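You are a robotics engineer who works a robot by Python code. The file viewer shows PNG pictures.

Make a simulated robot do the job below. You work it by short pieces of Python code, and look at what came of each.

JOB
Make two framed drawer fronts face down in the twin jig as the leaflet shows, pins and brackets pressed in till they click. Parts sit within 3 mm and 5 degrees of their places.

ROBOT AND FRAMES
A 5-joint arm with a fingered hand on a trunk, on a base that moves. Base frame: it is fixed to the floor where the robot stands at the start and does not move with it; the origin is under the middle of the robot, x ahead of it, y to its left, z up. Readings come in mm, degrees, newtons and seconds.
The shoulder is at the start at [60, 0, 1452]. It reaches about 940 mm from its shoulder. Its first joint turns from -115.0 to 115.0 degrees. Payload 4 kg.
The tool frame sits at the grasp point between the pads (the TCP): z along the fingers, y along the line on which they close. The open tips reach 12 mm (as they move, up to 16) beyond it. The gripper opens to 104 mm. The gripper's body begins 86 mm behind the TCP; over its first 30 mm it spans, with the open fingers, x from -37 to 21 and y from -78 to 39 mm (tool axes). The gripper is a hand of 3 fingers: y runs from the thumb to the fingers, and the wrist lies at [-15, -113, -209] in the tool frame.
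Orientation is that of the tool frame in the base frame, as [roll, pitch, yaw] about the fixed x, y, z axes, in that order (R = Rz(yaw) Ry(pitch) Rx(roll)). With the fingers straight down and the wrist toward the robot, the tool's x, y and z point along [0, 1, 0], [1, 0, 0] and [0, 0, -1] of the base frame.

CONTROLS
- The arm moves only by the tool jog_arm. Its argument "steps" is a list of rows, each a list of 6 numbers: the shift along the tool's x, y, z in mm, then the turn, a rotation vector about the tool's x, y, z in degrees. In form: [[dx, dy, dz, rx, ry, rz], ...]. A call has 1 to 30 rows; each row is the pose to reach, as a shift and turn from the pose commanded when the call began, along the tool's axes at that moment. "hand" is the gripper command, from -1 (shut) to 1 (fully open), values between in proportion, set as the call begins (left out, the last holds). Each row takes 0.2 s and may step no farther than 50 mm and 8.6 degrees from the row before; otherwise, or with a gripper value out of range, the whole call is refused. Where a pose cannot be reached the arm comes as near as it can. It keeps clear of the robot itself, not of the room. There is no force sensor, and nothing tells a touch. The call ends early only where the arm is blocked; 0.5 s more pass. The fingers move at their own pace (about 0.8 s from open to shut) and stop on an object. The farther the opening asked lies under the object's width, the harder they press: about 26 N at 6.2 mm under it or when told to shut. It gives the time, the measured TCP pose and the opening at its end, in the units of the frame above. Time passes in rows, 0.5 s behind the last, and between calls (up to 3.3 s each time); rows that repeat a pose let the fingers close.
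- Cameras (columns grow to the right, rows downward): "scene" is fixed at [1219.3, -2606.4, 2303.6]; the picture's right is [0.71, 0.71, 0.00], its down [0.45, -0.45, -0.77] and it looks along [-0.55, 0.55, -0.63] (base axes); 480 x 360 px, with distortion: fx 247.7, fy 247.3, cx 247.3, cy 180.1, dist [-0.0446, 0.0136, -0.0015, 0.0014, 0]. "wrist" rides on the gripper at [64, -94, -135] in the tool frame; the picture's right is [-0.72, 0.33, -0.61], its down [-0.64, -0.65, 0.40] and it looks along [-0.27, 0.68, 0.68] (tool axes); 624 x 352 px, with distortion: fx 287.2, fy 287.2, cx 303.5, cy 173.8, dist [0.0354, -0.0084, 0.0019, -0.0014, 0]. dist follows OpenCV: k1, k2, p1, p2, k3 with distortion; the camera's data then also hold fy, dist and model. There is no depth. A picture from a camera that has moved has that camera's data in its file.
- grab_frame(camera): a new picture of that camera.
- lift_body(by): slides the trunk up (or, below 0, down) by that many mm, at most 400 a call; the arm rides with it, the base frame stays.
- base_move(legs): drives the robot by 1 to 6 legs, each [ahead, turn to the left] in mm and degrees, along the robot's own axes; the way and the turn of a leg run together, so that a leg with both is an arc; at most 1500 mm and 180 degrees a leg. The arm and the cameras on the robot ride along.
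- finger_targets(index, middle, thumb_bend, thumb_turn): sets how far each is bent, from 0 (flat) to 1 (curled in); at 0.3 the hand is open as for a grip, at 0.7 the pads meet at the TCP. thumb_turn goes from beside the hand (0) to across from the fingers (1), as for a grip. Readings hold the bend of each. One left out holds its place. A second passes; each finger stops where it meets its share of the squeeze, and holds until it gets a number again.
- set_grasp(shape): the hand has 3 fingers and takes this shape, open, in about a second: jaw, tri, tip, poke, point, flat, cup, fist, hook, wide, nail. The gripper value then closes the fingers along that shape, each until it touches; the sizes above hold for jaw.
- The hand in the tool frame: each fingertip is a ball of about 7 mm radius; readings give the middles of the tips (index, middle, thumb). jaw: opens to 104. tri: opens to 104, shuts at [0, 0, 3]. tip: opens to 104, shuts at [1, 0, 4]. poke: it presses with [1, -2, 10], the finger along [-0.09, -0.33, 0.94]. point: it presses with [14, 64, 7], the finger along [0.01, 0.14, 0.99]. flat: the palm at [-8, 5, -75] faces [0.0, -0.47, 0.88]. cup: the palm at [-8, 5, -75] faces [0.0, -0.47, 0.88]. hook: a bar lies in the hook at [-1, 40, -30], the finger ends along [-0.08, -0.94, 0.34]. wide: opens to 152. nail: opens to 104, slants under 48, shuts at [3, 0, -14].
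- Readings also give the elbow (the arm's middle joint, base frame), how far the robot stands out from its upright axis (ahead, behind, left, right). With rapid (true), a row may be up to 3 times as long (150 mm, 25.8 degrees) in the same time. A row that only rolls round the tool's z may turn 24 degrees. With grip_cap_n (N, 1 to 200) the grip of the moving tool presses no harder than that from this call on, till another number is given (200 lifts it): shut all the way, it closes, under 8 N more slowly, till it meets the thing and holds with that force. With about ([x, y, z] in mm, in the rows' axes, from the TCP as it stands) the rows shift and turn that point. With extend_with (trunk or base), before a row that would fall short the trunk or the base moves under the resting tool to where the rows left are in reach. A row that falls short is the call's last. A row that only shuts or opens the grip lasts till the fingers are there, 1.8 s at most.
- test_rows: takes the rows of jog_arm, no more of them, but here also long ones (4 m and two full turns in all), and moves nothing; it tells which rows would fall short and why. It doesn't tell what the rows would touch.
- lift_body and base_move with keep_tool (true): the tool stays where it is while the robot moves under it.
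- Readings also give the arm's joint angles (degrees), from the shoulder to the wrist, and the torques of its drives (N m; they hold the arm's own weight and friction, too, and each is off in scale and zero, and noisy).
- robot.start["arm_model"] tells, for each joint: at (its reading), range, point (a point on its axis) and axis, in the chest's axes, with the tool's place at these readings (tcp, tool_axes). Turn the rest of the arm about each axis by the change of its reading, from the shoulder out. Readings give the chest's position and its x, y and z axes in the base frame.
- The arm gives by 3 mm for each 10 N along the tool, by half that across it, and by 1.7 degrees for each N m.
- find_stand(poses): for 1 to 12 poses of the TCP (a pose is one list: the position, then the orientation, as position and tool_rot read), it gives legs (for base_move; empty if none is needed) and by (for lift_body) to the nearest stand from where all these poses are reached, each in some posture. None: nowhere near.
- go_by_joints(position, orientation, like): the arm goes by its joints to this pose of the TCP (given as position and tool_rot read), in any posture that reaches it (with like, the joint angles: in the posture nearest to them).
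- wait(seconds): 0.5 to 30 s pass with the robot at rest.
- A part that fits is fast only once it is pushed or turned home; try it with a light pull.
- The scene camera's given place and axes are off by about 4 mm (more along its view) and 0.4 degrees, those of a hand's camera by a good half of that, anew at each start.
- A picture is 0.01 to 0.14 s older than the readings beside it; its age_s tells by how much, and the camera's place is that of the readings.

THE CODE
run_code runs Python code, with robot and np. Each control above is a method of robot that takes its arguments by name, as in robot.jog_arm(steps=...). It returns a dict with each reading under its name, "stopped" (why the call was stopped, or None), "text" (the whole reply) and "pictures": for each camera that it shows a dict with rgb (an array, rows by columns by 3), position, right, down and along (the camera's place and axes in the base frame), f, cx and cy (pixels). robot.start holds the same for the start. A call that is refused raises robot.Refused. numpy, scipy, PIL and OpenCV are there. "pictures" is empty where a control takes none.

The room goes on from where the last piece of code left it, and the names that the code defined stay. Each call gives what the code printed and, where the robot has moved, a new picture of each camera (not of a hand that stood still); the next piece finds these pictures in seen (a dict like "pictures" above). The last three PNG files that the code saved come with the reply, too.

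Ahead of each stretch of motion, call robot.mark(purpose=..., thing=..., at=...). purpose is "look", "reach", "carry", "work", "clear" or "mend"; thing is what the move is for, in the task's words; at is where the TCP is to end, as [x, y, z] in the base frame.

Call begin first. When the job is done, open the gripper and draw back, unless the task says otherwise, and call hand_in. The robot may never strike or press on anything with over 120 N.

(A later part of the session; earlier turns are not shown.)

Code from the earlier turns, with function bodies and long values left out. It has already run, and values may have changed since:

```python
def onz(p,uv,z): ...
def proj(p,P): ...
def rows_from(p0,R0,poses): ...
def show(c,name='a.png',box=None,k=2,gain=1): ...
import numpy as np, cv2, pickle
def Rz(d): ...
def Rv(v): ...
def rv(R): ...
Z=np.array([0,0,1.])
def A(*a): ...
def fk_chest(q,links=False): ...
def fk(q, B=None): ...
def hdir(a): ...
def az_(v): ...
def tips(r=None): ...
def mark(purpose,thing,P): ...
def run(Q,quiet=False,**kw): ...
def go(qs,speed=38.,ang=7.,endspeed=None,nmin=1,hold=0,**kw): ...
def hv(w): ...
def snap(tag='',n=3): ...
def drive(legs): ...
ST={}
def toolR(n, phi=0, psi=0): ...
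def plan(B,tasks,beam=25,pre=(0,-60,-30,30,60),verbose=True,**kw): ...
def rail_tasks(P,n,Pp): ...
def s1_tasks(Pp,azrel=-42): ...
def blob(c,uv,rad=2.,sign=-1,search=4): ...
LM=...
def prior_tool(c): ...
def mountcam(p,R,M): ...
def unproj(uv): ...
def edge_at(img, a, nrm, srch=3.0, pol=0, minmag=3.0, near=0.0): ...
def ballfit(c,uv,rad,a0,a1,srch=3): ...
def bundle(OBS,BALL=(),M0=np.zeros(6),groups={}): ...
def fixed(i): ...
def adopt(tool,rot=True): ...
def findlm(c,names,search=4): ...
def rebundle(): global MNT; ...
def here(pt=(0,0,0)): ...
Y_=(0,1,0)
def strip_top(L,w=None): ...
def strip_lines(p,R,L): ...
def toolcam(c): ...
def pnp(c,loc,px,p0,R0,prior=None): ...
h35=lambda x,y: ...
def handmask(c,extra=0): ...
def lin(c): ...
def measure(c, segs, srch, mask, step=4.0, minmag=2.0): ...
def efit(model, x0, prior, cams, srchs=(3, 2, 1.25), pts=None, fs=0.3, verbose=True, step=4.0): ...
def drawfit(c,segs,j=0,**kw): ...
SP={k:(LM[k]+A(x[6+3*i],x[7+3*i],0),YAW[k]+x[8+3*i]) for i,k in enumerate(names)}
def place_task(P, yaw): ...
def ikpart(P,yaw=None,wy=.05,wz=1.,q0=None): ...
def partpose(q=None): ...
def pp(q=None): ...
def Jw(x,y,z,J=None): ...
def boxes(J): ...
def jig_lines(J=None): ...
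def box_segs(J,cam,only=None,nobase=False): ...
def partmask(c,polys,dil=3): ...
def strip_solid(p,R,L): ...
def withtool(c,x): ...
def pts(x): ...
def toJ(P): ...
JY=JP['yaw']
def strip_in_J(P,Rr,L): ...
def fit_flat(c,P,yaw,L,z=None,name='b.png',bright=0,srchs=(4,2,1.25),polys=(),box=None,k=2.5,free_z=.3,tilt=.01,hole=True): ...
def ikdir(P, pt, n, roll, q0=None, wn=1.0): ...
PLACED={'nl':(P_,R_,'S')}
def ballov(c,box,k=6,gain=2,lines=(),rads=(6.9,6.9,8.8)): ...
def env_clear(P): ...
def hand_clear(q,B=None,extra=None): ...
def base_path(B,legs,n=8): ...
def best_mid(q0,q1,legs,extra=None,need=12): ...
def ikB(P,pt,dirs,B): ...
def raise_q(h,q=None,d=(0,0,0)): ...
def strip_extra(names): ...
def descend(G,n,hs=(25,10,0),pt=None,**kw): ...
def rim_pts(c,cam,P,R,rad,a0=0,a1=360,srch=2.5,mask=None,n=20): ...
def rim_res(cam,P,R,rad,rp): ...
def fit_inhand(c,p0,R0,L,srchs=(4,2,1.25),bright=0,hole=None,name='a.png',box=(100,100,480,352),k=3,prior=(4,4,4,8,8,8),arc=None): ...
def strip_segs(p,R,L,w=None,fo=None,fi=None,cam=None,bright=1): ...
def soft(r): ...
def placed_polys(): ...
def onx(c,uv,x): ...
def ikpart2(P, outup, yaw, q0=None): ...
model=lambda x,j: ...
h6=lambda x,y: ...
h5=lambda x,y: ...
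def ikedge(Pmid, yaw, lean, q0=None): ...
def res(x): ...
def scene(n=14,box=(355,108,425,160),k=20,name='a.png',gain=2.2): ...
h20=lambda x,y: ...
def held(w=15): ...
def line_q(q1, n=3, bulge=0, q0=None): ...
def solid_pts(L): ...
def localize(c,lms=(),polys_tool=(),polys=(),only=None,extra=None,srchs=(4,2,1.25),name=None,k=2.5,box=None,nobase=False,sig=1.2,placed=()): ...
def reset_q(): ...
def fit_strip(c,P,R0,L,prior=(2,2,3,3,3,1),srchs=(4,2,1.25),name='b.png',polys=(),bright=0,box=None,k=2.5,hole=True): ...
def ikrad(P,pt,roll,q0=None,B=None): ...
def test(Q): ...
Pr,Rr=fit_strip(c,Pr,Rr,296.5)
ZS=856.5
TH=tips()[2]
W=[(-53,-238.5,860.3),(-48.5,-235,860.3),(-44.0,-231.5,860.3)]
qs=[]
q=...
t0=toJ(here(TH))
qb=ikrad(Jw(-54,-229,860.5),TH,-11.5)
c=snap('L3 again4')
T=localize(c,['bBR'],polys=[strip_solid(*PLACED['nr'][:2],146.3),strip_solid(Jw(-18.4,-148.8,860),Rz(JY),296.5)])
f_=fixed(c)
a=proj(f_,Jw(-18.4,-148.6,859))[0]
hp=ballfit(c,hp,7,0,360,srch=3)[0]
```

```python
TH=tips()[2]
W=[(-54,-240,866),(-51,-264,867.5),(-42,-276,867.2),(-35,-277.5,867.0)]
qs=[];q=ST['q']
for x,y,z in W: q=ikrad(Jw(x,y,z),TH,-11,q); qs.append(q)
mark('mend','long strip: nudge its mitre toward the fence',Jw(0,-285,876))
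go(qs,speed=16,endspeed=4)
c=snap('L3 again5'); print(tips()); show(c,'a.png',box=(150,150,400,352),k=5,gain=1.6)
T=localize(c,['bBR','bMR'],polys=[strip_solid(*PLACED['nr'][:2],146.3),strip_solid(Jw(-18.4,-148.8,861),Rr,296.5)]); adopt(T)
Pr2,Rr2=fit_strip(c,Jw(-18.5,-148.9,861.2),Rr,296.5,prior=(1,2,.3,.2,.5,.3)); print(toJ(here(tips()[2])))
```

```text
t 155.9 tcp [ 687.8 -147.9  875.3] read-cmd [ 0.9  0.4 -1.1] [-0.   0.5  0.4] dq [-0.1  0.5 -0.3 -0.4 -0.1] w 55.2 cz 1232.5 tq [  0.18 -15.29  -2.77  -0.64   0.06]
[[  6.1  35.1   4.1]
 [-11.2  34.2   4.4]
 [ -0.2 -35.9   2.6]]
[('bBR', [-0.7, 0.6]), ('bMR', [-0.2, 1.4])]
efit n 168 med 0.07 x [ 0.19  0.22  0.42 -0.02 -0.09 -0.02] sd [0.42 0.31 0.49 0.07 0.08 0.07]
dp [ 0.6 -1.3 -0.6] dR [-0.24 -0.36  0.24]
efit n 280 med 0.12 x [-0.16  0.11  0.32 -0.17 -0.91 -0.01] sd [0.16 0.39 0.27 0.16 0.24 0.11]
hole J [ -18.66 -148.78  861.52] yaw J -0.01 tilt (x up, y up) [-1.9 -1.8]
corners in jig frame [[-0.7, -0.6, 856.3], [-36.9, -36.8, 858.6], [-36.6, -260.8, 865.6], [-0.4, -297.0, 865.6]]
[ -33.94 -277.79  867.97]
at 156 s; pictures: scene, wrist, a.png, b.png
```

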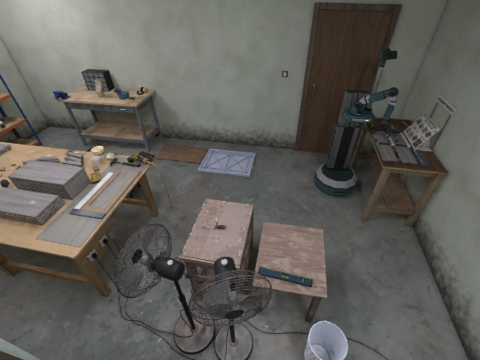

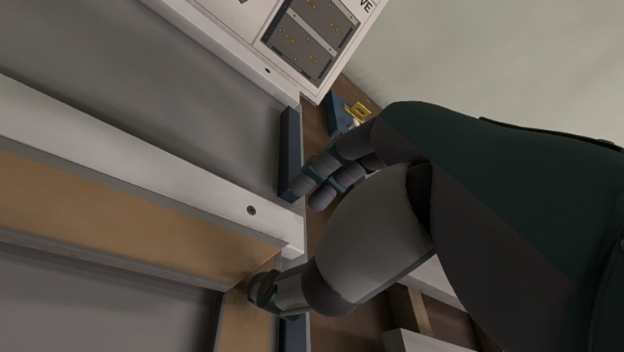

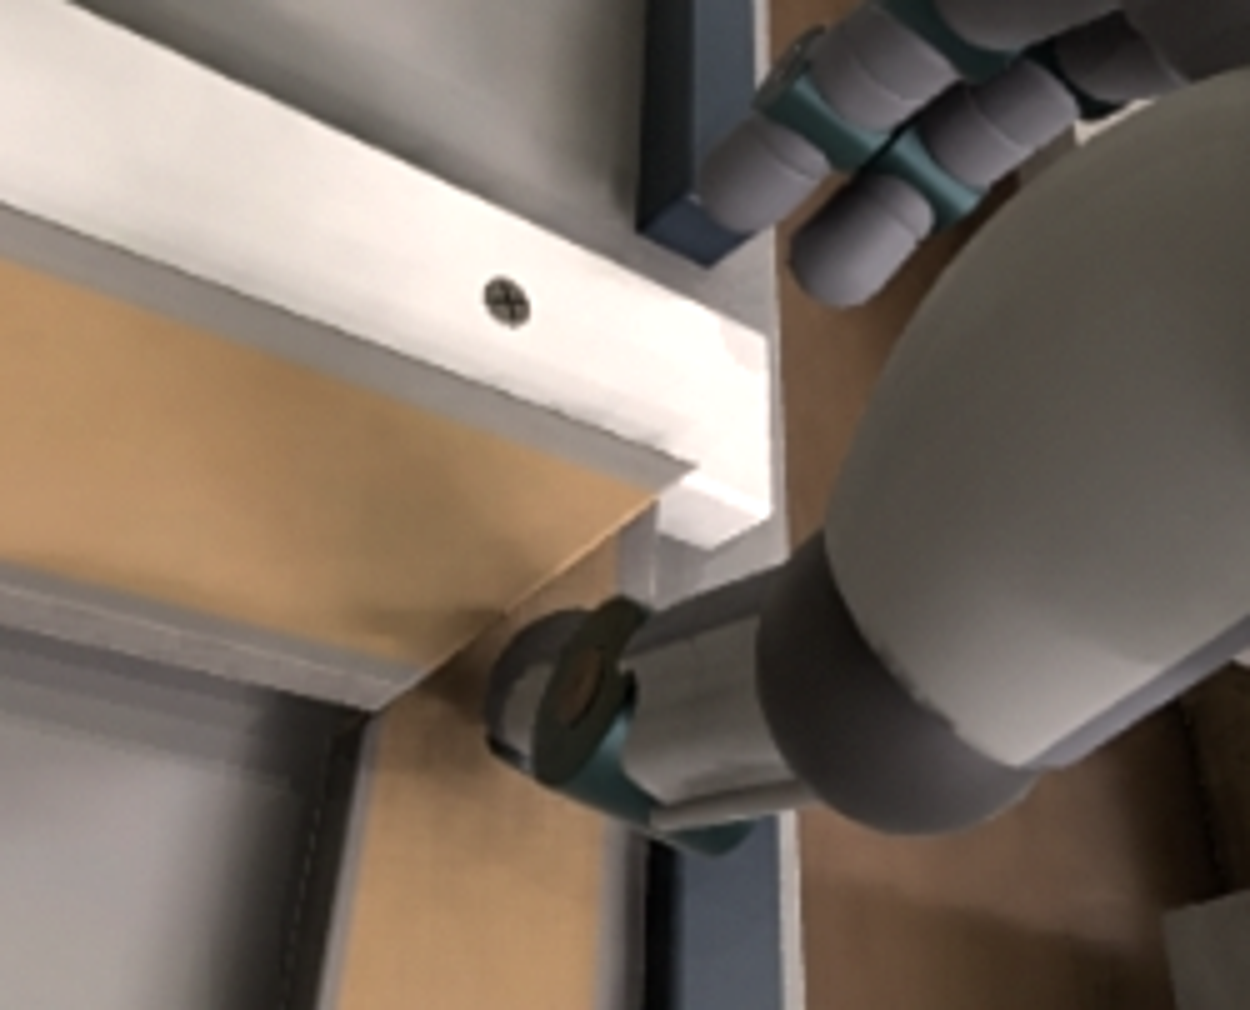

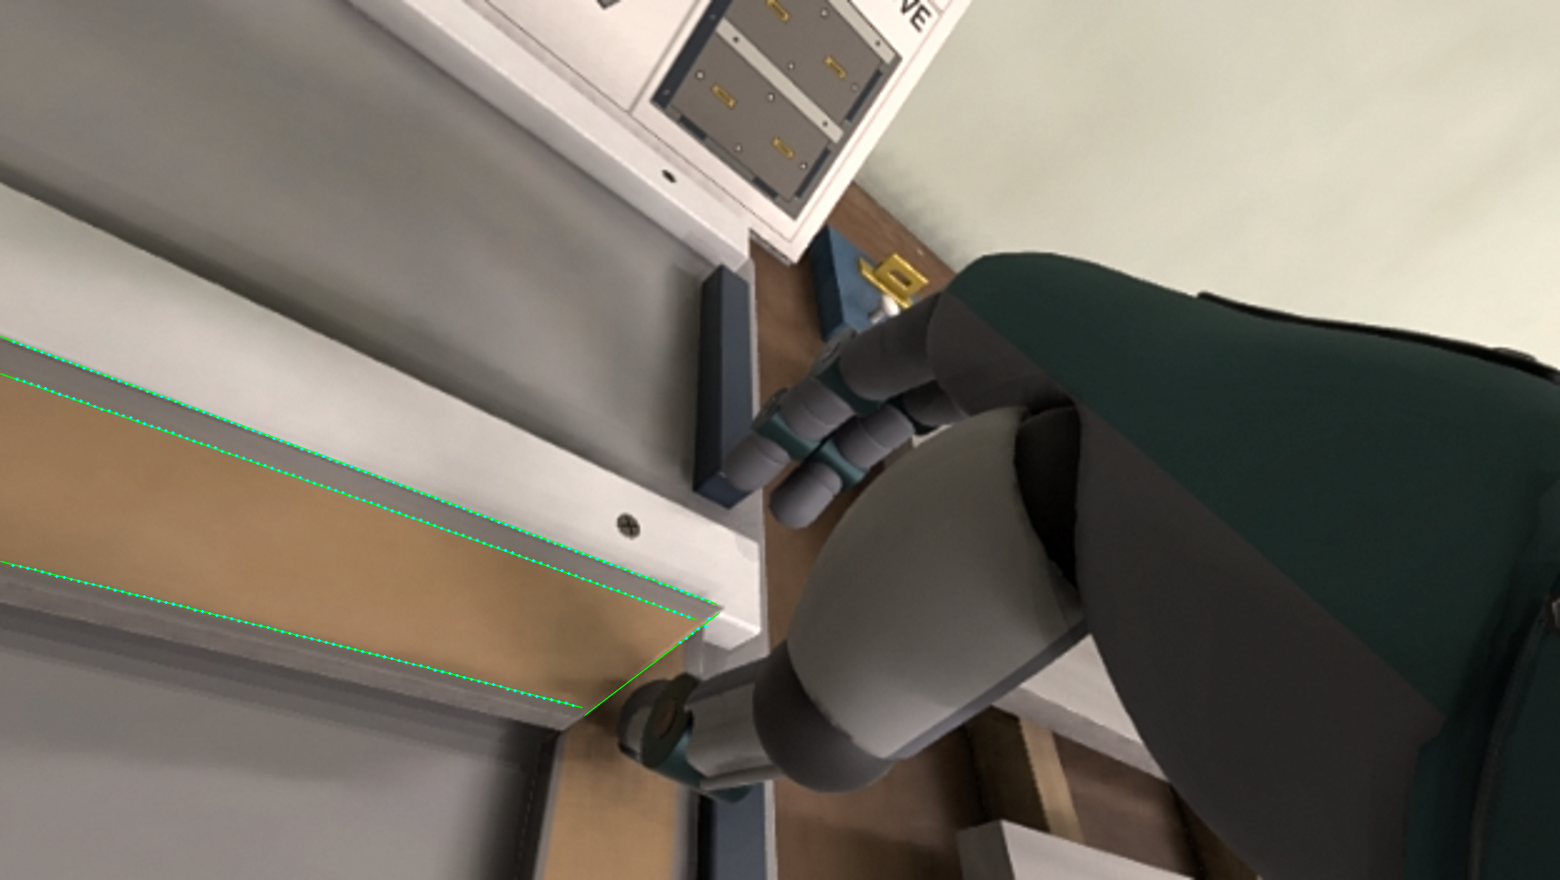

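```python
qa=ikrad(Jw(-32.8,-275.5,866.8),TH,-11); qb=ikrad(Jw(-32.4,-272.4,866.7),TH,-11,qa)
run([qa,(qa+qb)/2,qb])
c=snap('L3 again6'); print(tips()); show(c,'a.png',box=(150,150,400,352),k=5,gain=1.6)
T=localize(c,['bBR','bMR'],polys=[strip_solid(*PLACED['nr'][:2],146.3),strip_solid(Jw(-18.4,-148.8,861),Rr,296.5)]); adopt(T)
print(toJ(here(tips()[2])))
```

```text
t 156.8 tcp [ 687.3 -142.4  874.1] read-cmd [-2.3  0.2 -2. ] [ 0.1  0.3 -0.2] dq [ 0.   0.5 -0.2 -0.5 -0.2] w 55.2 cz 1232.5 tq [ -0.07 -15.36  -2.88  -0.58   0.14]
[[  6.1  35.1   4.1]
 [-11.2  34.2   4.4]
 [ -0.2 -35.9   2.6]]
[('bBR', [-1.0, 0.7]), ('bMR', [-1.4, 2.0])]
efit n 163 med 0.06 x [ 0.86 -0.51  0.59 -0.1  -0.06  0.1 ] sd [0.4  0.33 0.45 0.07 0.08 0.07]
dp [-1.  -1.5 -0.3] dR [-0.31 -0.24  0.12]
[ -34.02 -272.57  866.98]
at 157 s; pictures: scene, wrist, a.png
```

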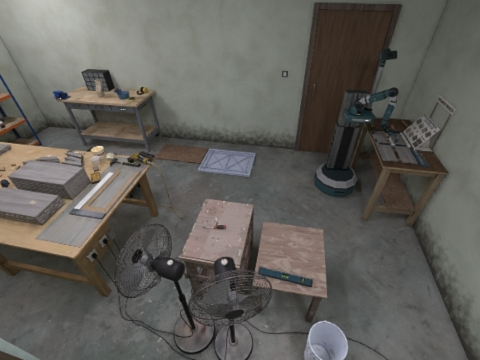

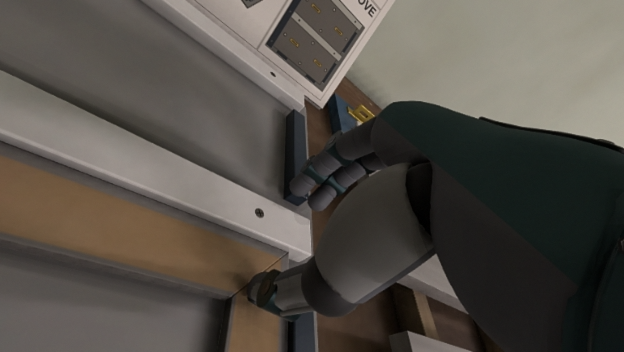

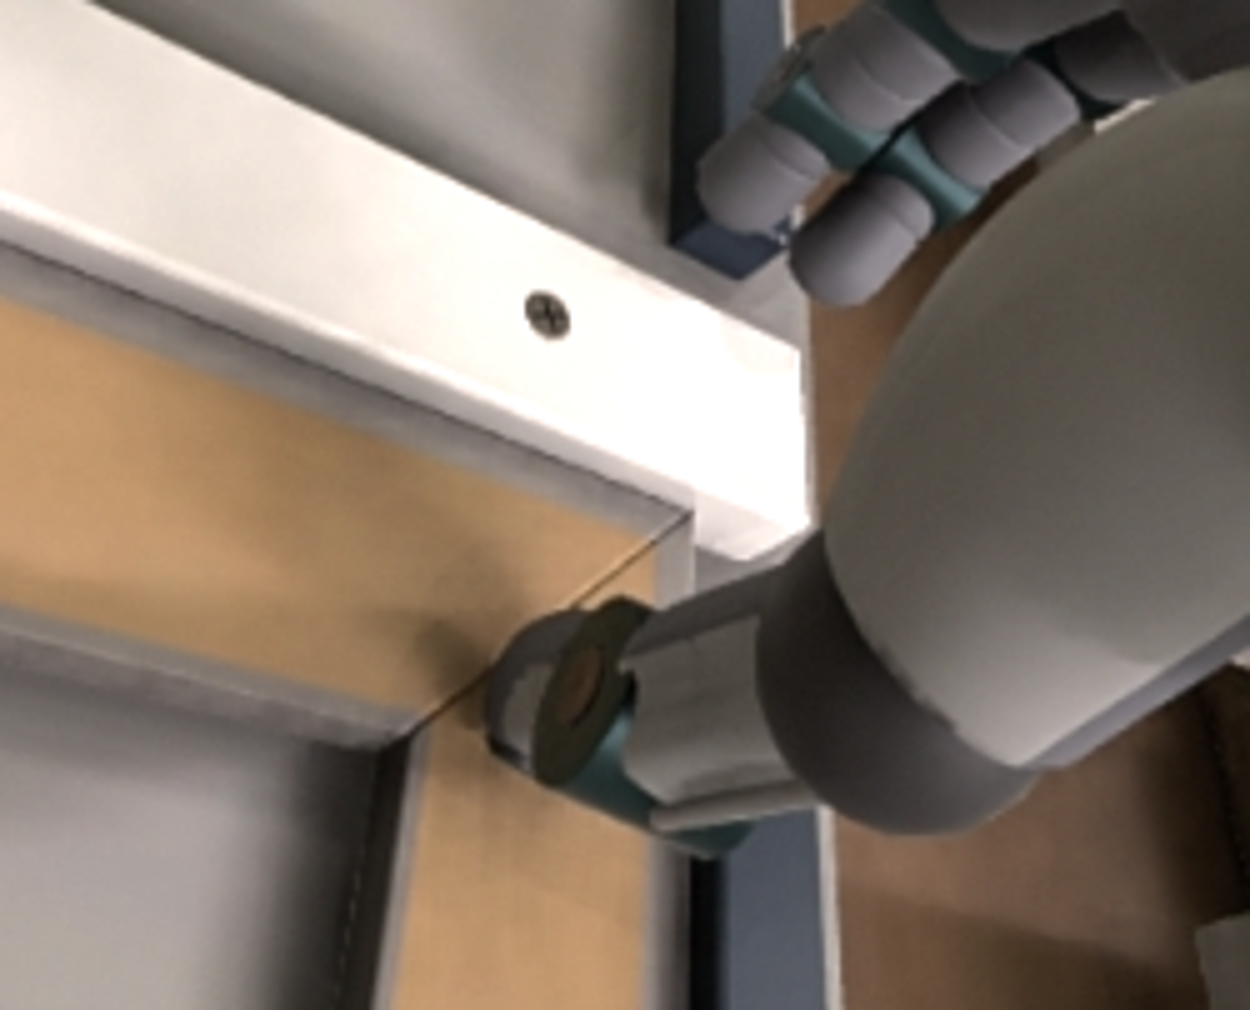

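```python
PLACED['nb']=(Jw(-18.4,-148.5,ZS),Rz(JY),'L'); PLACED['nr']=(Jw(-73.4,-279.2,ZS),Rz(JY-90),'S')
P1,n1=SP['L1'][0],SP['L1'][1]-180
tasks=rail_tasks(P1[:2],n1,Jw(-129.3,-149,0)[:2])
PL=plan(ST['B'],tasks,rho=(270,625),ts=np.arange(-130,131,2.))
# look further ahead: S1 next
tasks2=tasks+s1_tasks(Jw(102.4,-18,0)[:2])
PL2=plan(ST['B'],tasks2,rho=(270,625))
```

```text
cost 986
  legs [[-428.0, 6.0]] B [162. 452. -76.] rho 285 j1 -72 clear 39
  legs [[430.0, -22.0]] B [181.  25. -98.] rho 272 j1 -100 clear 156
cost 1623
  legs [[-428.0, 6.0]] B [162. 452. -76.] rho 285 j1 -72 clear 39
  legs [[430.0, -22.0]] B [181.  25. -98.] rho 272 j1 -100 clear 156
  legs [[-67.0, 46.0]] B [165.  88. -52.] rho 538 j1 -100 clear 224
  legs [[372.0, 2.0]] B [ 397. -203.  -50.] rho 340 j1 -100 clear 13
at 157 s; pictures: none, as the robot has not moved
```

```python
PJ=A(-1,0,4)
def qtest(q):
    r=robot.test_rows(steps=rows_from(*fk_chest(ST['q']),[fk_chest(ST['q']+(q-ST['q'])*t) for t in np.linspace(0,1,9)[1:]])); print(q,r['text'].split('\n')[0][:300])
for (cost,B,legs,rho,j1),tk in zip(PL,tasks):
    q=ikB(tk[0],(0,0,0),[(Y_,tk[1][:,1],1)],B); qtest(q)
for rr in (290,310):
    PLb=plan(ST['B'],tasks2,rho=(rr,625))
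```

```text
[-72.22  52.11 134.9  -44.     0.01] every row is in reach
[-99.56  50.36 137.84 -45.19   0.01] every row is in reach
cost 1808
  legs [[-431.0, 10.0]] B [147. 452. -72.] rho 296 j1 -68 clear 50
  legs [[0.0, -30.0], [430.0, 18.0]] B [121.  25. -84.] rho 318 j1 -86 clear 259
  legs [[-13.0, 34.0]] B [116.  36. -50.] rho 607 j1 -98 clear 293
  legs [[370.0, 6.0]] B [ 366. -236.  -44.] rho 379 j1 -94 clear 29
cost 1809
  legs [[-439.0, 18.0]] B [116. 451. -64.] rho 320 j1 -60 clear 83
  legs [[0.0, -30.0], [427.0, 10.0]] B [120.  25. -84.] rho 319 j1 -86 clear 260
  legs [[-12.0, 34.0]] B [115.  35. -50.] rho 608 j1 -98 clear 294
  legs [[370.0, 6.0]] B [ 366. -237.  -44.] rho 380 j1 -94 clear 29
at 157 s; pictures: scene, wrist
```

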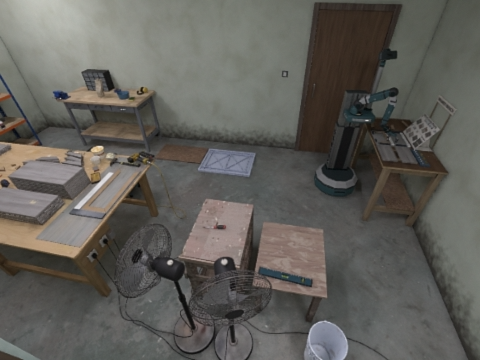

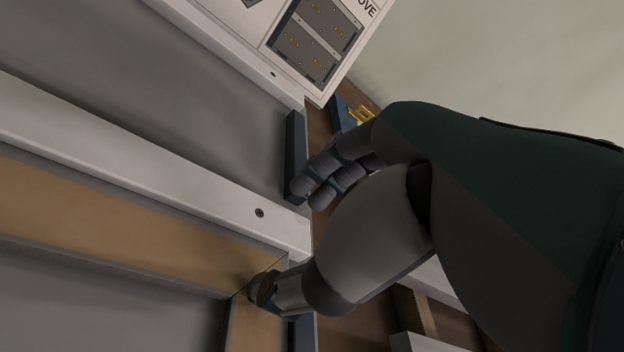

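```python
B1=PL[0][1]; legs1=PL[0][2]
G1=A(P1[0],P1[1],848.4)
qh=ikB(G1+Z*42,PJ,[(Y_,hdir(n1),1)],B1)
print(qh,[round(hand_clear(qh,b)) for b in base_path(ST['B'],legs1)])
mark('reach','long strip for the near front',G1)
go([raise_q(12,d=(-4,0,0)),qh],hand=hv(50))
c=snap('after L3'); show(c,'a.png',k=2.5,gain=1.6)
T=localize(c,['bBR','bMR','bML','bBL'],polys=placed_polys(),placed=['nl'],name='b.png'); adopt(T)
Pr2,Rr2=fit_strip(c,*PLACED['nb'][:2],296.5,prior=(1,1,.5,.2,.2,.3),name='c.png')
```

```text
[-72.35  42.23 139.15 -38.37   0.17] [10, 10, 10, 10, 10, 22, 30, 30, 30]
t 158.3 tcp [641.2 -83.4 892.7] read-cmd [-0.5  0.2 -1.4] [ 0.2 -0.2  0.1] dq [-0.1  0.7  0.1 -1.  -0.2] w 49.8 cz 1232.5 tq [ -0.34 -14.43  -2.72  -0.55   0.12]
[('bBR', [-0.9, -0.1])]
efit n 132 med 0.05 x [-0.05 -0.03 -0.73 -0.11 -0.25 -0.08] sd [0.44 0.54 0.49 0.09 0.07 0.08]
dp [-0.5 -1.4 -2.1] dR [-0.23 -0.74  0.13]
efit n 333 med 0.09 x [-0.44  0.11 -0.23 -0.02  0.06 -0.17] sd [0.21 0.11 0.34 0.16 0.17 0.11]
hole J [ -18.84 -148.38  856.27] yaw J -0.17 tilt (x up, y up) [-0.1 -0. ]
corners in jig frame [[-0.3, -0.2, 856.2], [-36.6, -36.3, 856.3], [-37.3, -260.4, 856.3], [-1.2, -296.7, 856.3]]
at 158 s; pictures: scene, wrist, a.png, b.png, c.png
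```

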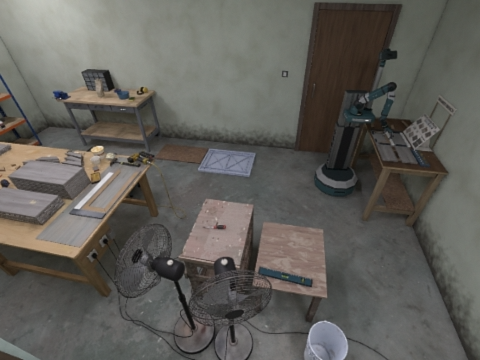

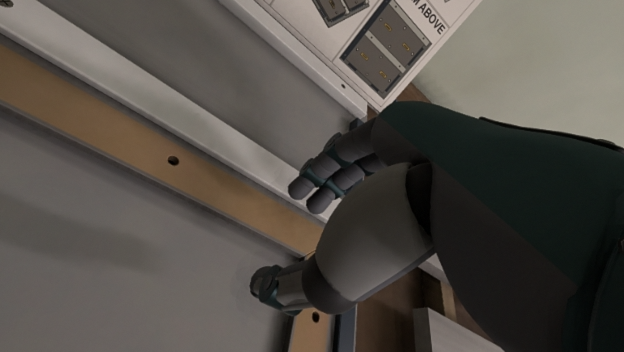

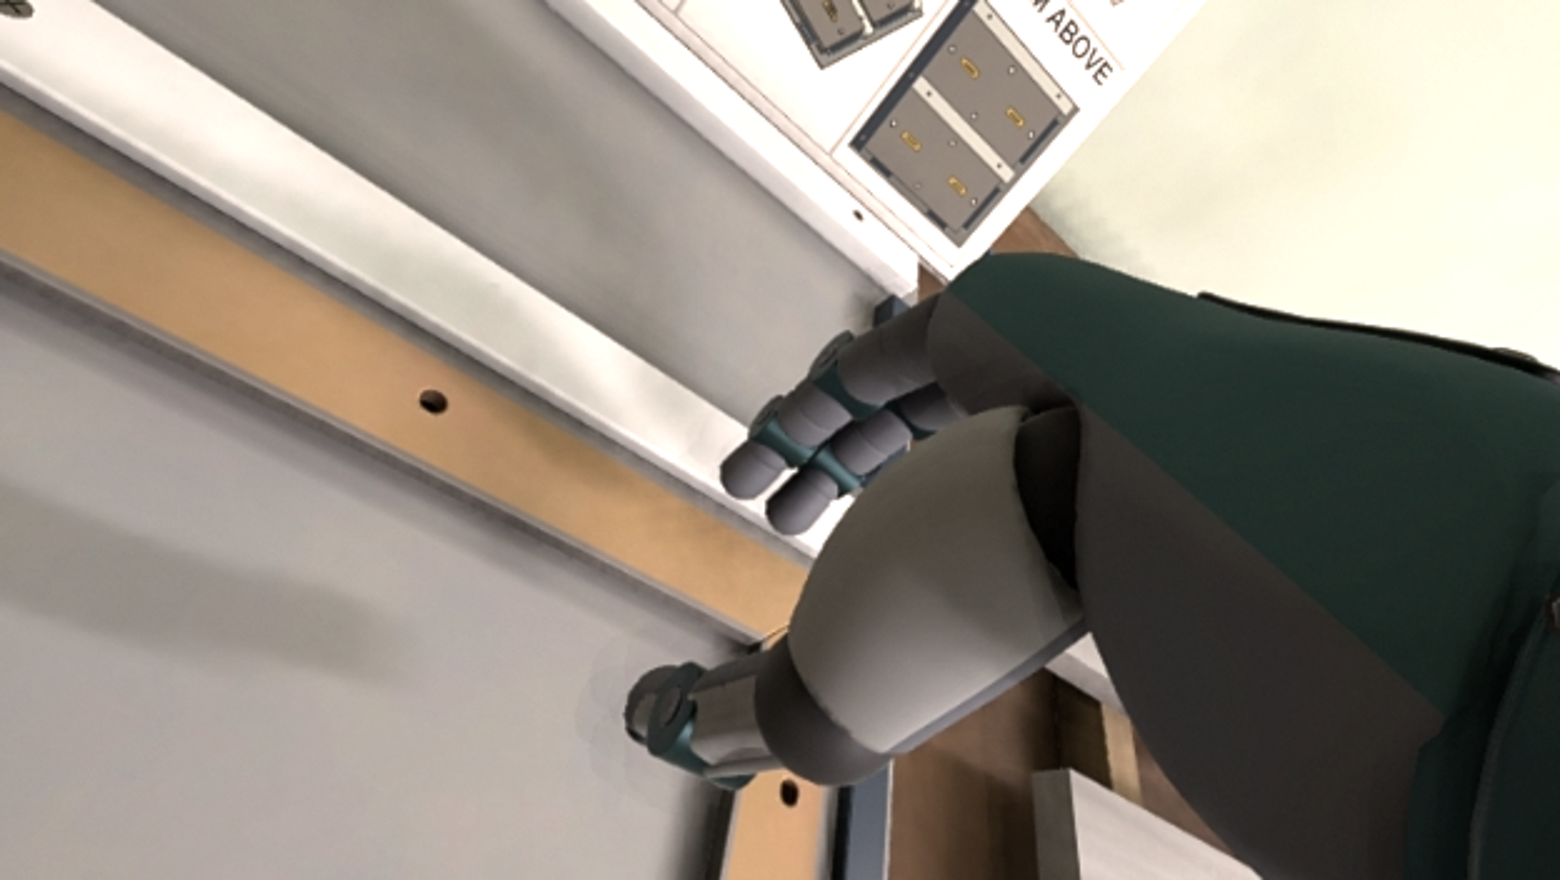

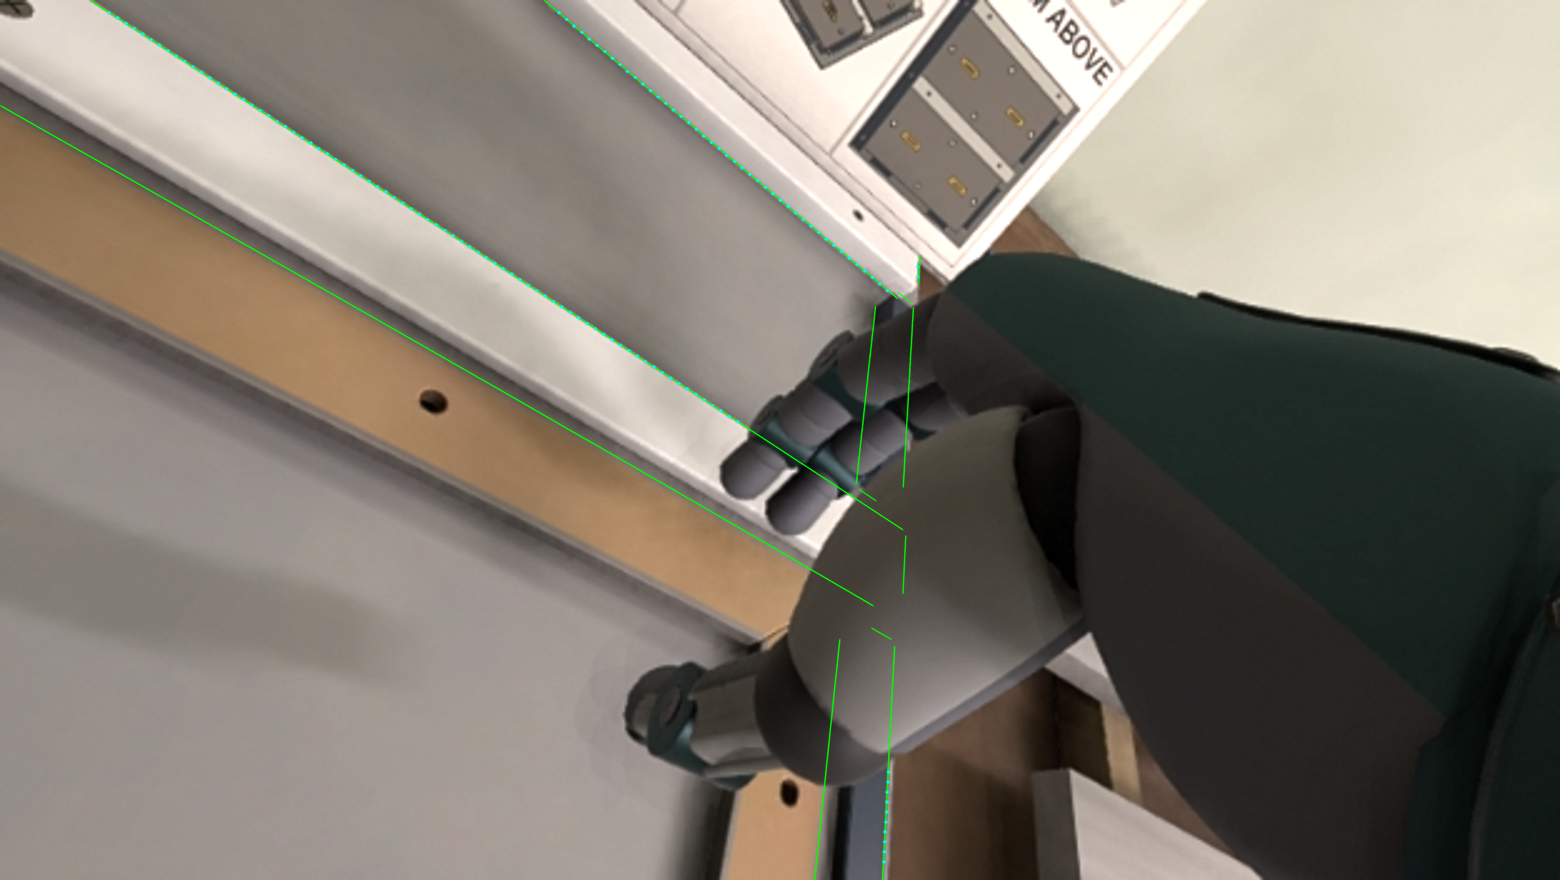

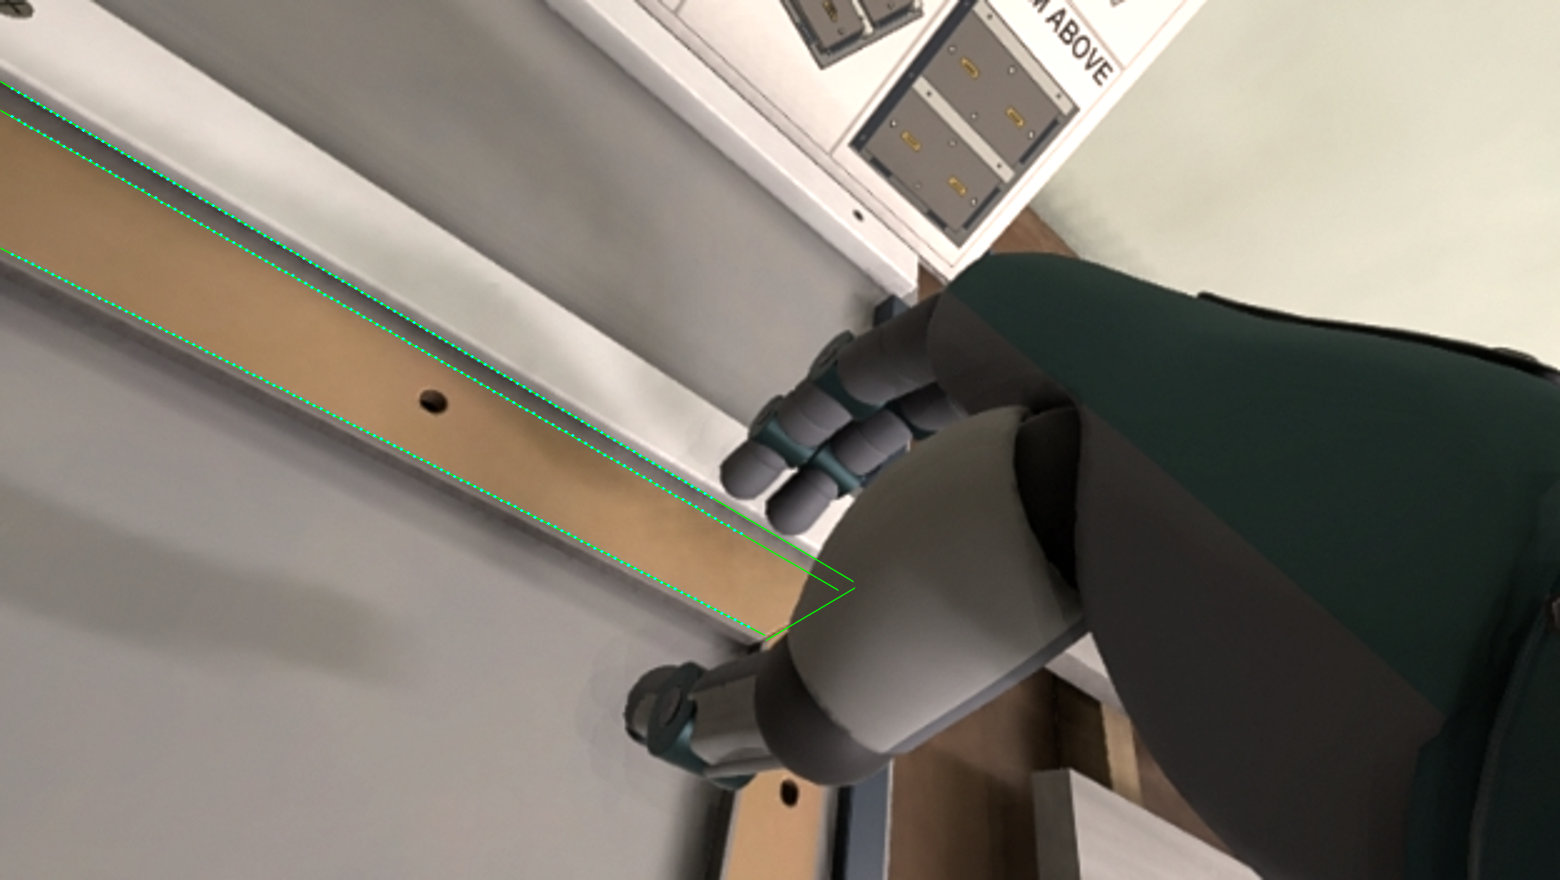

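```python
def after_drive():
    ST['dp']=A(0,0,-2); ST['dR']=Rv([-.2,-.5,.3])
drive(legs1); after_drive()
c=snap('over L1'); show(c,'a.png',k=2.5,gain=1.6)
print([k for k in LM]); lm=findlm(c,['L1','L2','S1','S4','L4','scrF','cr2','cr3','cr4','cr5','fM'])
```

```text
base [ 161.7  444.8  -76.3 1234.6] off [-0.1 -7.6  0.1  1.8]
t 160.9 tcp [572.9 376.5 892.2] read-cmd [-0.8  3.6 -1.9] [ 0.2  0.3 -0. ] dq [-0.1  0.7 -0.  -1.  -0.1] w 49.8 cz 1234.6 tq [ -0.59 -13.92  -2.91  -0.38   0.11]
['L1', 'L2', 'L3', 'L4', 'S1', 'S2', 'S3', 'S4', 'bBL', 'bBR', 'bML', 'bMR', 'scrB', 'scrF', 'fB', 'fM', 'P2b', 'cr1', 'cr2', 'cr3', 'cr4', 'cr5', 'cr6']
[('L1', [-1.2, -1.3]), ('L2', [-0.8, 0.0]), ('S4', [0.5, 2.5]), ('L4', [-0.5, 0.7]), ('cr2', [-0.8, 0.1]), ('cr3', [-0.5, 0.1]), ('cr4', [-0.5, -0.0]), ('cr5', [-1.0, -0.4])]
at 161 s; pictures: scene, wrist, a.png
```

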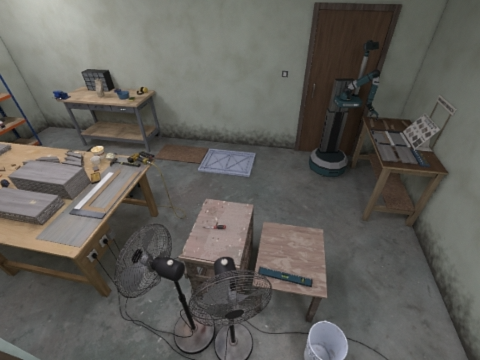

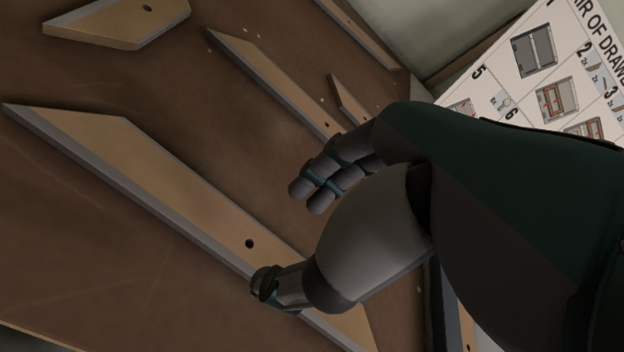

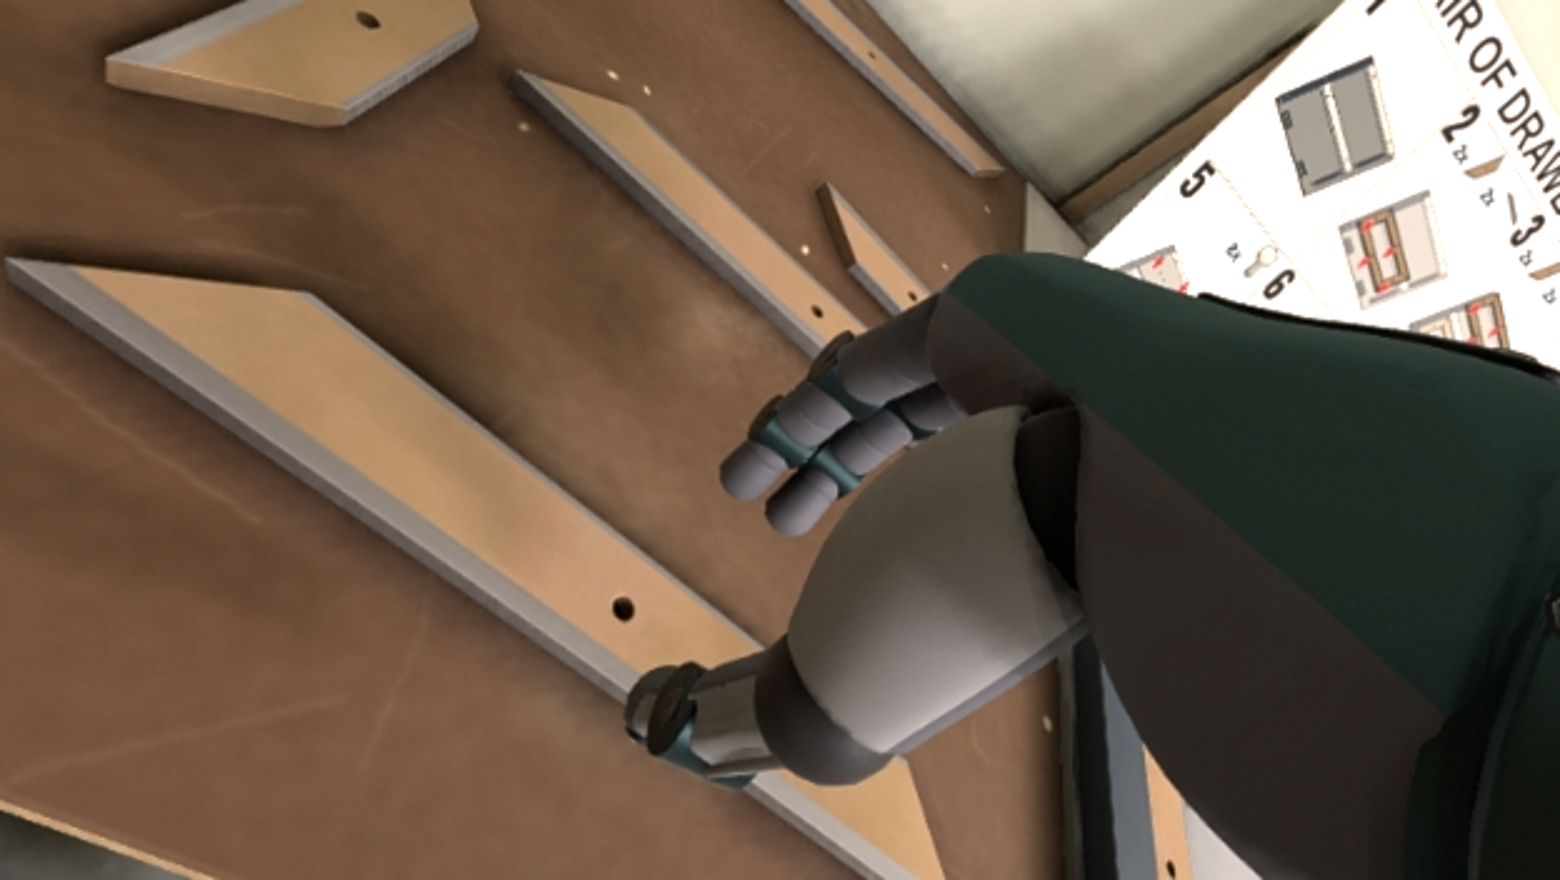

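```python
T=localize(c,['L1','L2','L4','cr2','cr3','cr4','cr5'],only=['none'],extra=strip_extra(['L1','L2','S1']),name='a.png'); adopt(T)
Pq,Rq=fit_strip(c,SP['L1'][0],Rz(SP['L1'][1]),296.5,prior=(2,2,.3,.05,.05,1),name=None,bright=1); print(Pq,az_(Rq[:,0]))
G1=A(Pq[0],Pq[1],848.4); n1=az_(Rq[:,0])-180
qg=ikdir(G1,PJ,n1,-1); p,R=fk(qg); print(qg,rv(R@toolR(n1).T),[ (p+R@t).round(1) for t in tips()])
```

```text
[('L1', [-1.2, -1.3]), ('L2', [-0.8, 0.0]), ('L4', [-0.5, 0.7]), ('cr2', [-0.8, 0.1]), ('cr3', [-0.5, 0.1]), ('cr4', [-0.5, -0.0]), ('cr5', [-1.0, -0.4])]
efit n 537 med 0.1 x [-0.51 -0.57  0.98 -0.02 -0.09  0.04] sd [0.06 0.14 0.13 0.05 0.04 0.03]
dp [-1.1  0.5 -2.2] dR [-0.06 -0.59  0.12]
efit n 415 med 0.07 x [ 0.08  0.04 -0.13 -0.01  0.01  0.02] sd [0.07 0.09 0.13 0.05 0.05 0.03]
hole J [-104.43  242.17  850.88] yaw J 174.68 tilt (x up, y up) [-0. -0.]
corners in jig frame [[-136.2, 96.2, 850.9], [-96.8, 128.9, 850.9], [-76.0, 352.1, 850.9], [-108.7, 391.5, 850.9]]
[574.06 380.   850.88] 175.80739637434235
[-73.13  50.96 135.62 -43.99   1.44] [ 0.79 -1.06  0.01] [array([606.8, 383.9, 849.8]), array([604.4, 368.2, 848. ]), array([541. , 383.6, 849.5])]
at 161 s; pictures: a.png
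```

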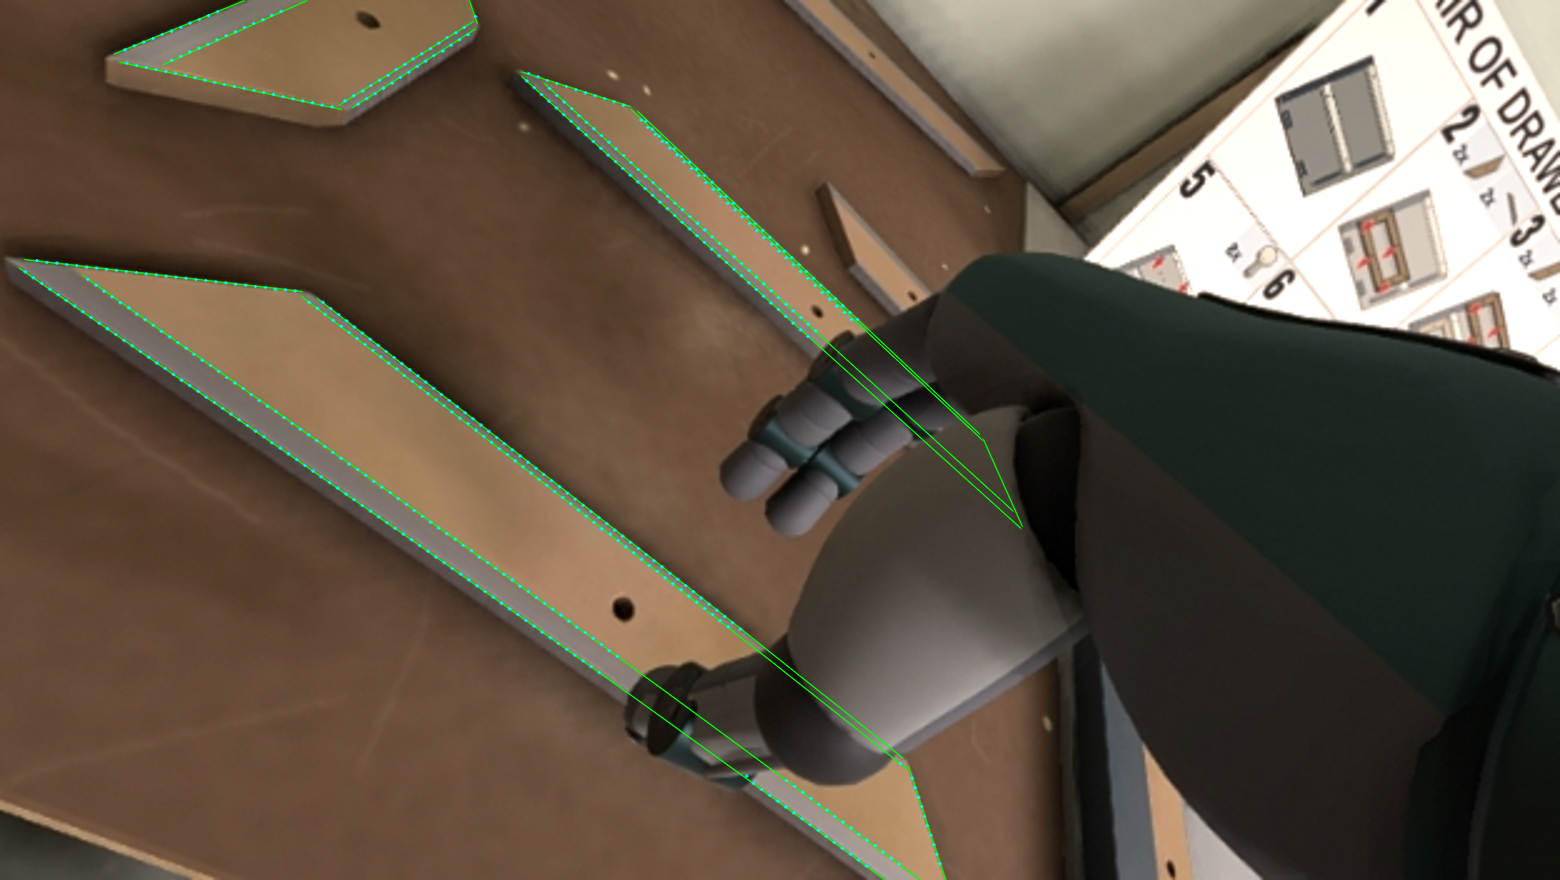

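```python
G1=A(Pq[0],Pq[1],848.3)
qs=[ikrad(G1+Z*h,PJ,-1) for h in (22,8,0)]
go(qs,speed=20,endspeed=2.5)
run([ST['q']]*11,hand=-1,grip_cap_n=6); print(tips())
mark('carry','long strip for the near front',Jw(-129.3,-149,859))
p,R=fk(ST['q']); HP=R.T@(Pq-p); HR=R.T@Rq; print(HP)
go([raise_q(6),raise_q(32)],speed=14); held(); print(tips())
c=snap('L1 lifted'); HP,HR=fit_inhand(c,HP,HR,296.5,name='b.png',box=(0,0,624,352),k=2.5,srchs=(6,3,1.25)); print(HP); pp()
```

```text
t 162.8 tcp [575.8 382.8 852.9] read-cmd [1.8 1.8 0.6] [ 0.1 -0.  -0.2] dq [-0.   0.5  0.  -1.   0.2] w 49.5 cz 1233.1 tq [ -0.2  -12.37  -1.67   0.06   0.05]
t 166.2 tcp [575.2 382.8 853.1] read-cmd [1.1 1.8 0.8] [ 0.2  0.3 -0.3] dq [-0.   0.3  0.  -0.6  0.2] w 28.7 cz 1233.0 tq [  0.25 -14.09  -2.56  -0.37   0.  ]
[[  5.4  16.3   3.7]
 [-10.5  17.    4. ]
 [  0.2 -30.    1.9]]
[-1.    0.04  1.42]
t 167.7 tcp [573.7 383.1 882.7] read-cmd [-0.4  2.1 -1.6] [ 0.1  0.1 -0.1] dq [-0.1  0.7 -0.  -1.2  0.2] w 27.2 cz 1233.0 tq [  0.05 -14.96  -2.21  -0.59   0.08]
[[  5.4  16.3   3.7]
 [-10.5  17.    4. ]
 [ -0.9 -29.6   3. ]]
Traceback (most recent call last):
  File "code113", line 8, in <module>
    c=snap('L1 lifted'); HP,HR=fit_inhand(c,HP,HR,296.5,name='b.png',box=(0,0,624,352),k=2.5,srchs=(6,3,1.25)); print(HP); pp()
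                               ~~~~~~~~~~^^^^^^^^^^^^^^^^^^^^^^^^^^^^^^^^^^^^^^^^^^^^^^^^^^^^^^^^^^^^^^^^^^^^^
cv2.error: OpenCV(4.12.0) /io/opencv/modules/calib3d/src/undistort.dispatch.cpp:347: error: (-215:Assertion failed) CV_IS_MAT(_src) && CV_IS_MAT(_dst) && (_src->rows == 1 || _src->cols == 1) && (_dst->rows == 1 || _dst->cols == 1) && _src->cols + _src->rows - 1 == _dst->rows + _dst->cols - 1 && (CV_MAT_TYPE(_src->type) == CV_32FC2 || CV_MAT_TYPE(_src->type) == CV_64FC2) && (CV_MAT_TYPE(_dst->type) == CV_32FC2 || CV_MAT_TYPE(_dst->type) == CV_64FC2) in function 'cvUndistortPointsInternal'
at 168 s; pictures: scene, wrist
```

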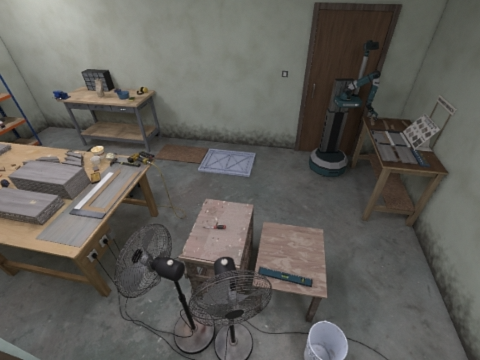

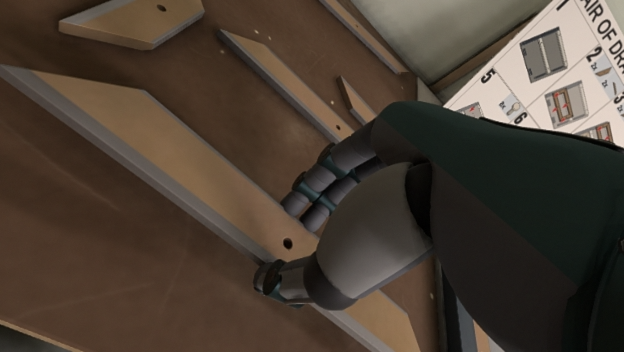

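```python
HP,HR=fit_inhand(c,A(-1,-6,2.5),HR,296.5,name='b.png',box=(0,0,624,352),k=2.5,srchs=(6,3,1.25),hole=(287.5,243.5)); print(HP); pp()
HP,HR=fit_inhand(c,HP,HR,296.5,name='b.png',box=(0,0,624,352),k=2.5,srchs=(3,2,1.25),hole=(287.5,243.5)); print(HP); pp()
show(c,'a.png',box=(220,170,360,310),k=8,gain=1.8)
```

```text
efit n 359 med 0.07 x [-1.53  0.32  1.33 -0.92  1.94  0.94] sd [0.14 0.1  0.15 0.1  0.21 0.06]
hole [286.9 242.9] res [ 0.25 -0.07]
tips in strip [array([-21.9,  -8. ,  -0.4]), array([23.9, -1.5,  1.2])]
[-2.53 -5.68  3.83]
part [568.3 378.8 880.4] yaw 176.74 tilt (x up, y up) [-2.  -0.9]
efit n 359 med 0.07 x [-0.  0.  0. -0.  0.  0.] sd [0.14 0.1  0.15 0.1  0.21 0.06]
hole [286.9 242.9] res [ 0.25 -0.07]
tips in strip [array([-21.9,  -8. ,  -0.4]), array([23.9, -1.5,  1.2])]
[-2.53 -5.68  3.83]
part [568.3 378.8 880.4] yaw 176.74 tilt (x up, y up) [-2.  -0.9]
at 168 s; pictures: b.png, a.png
```

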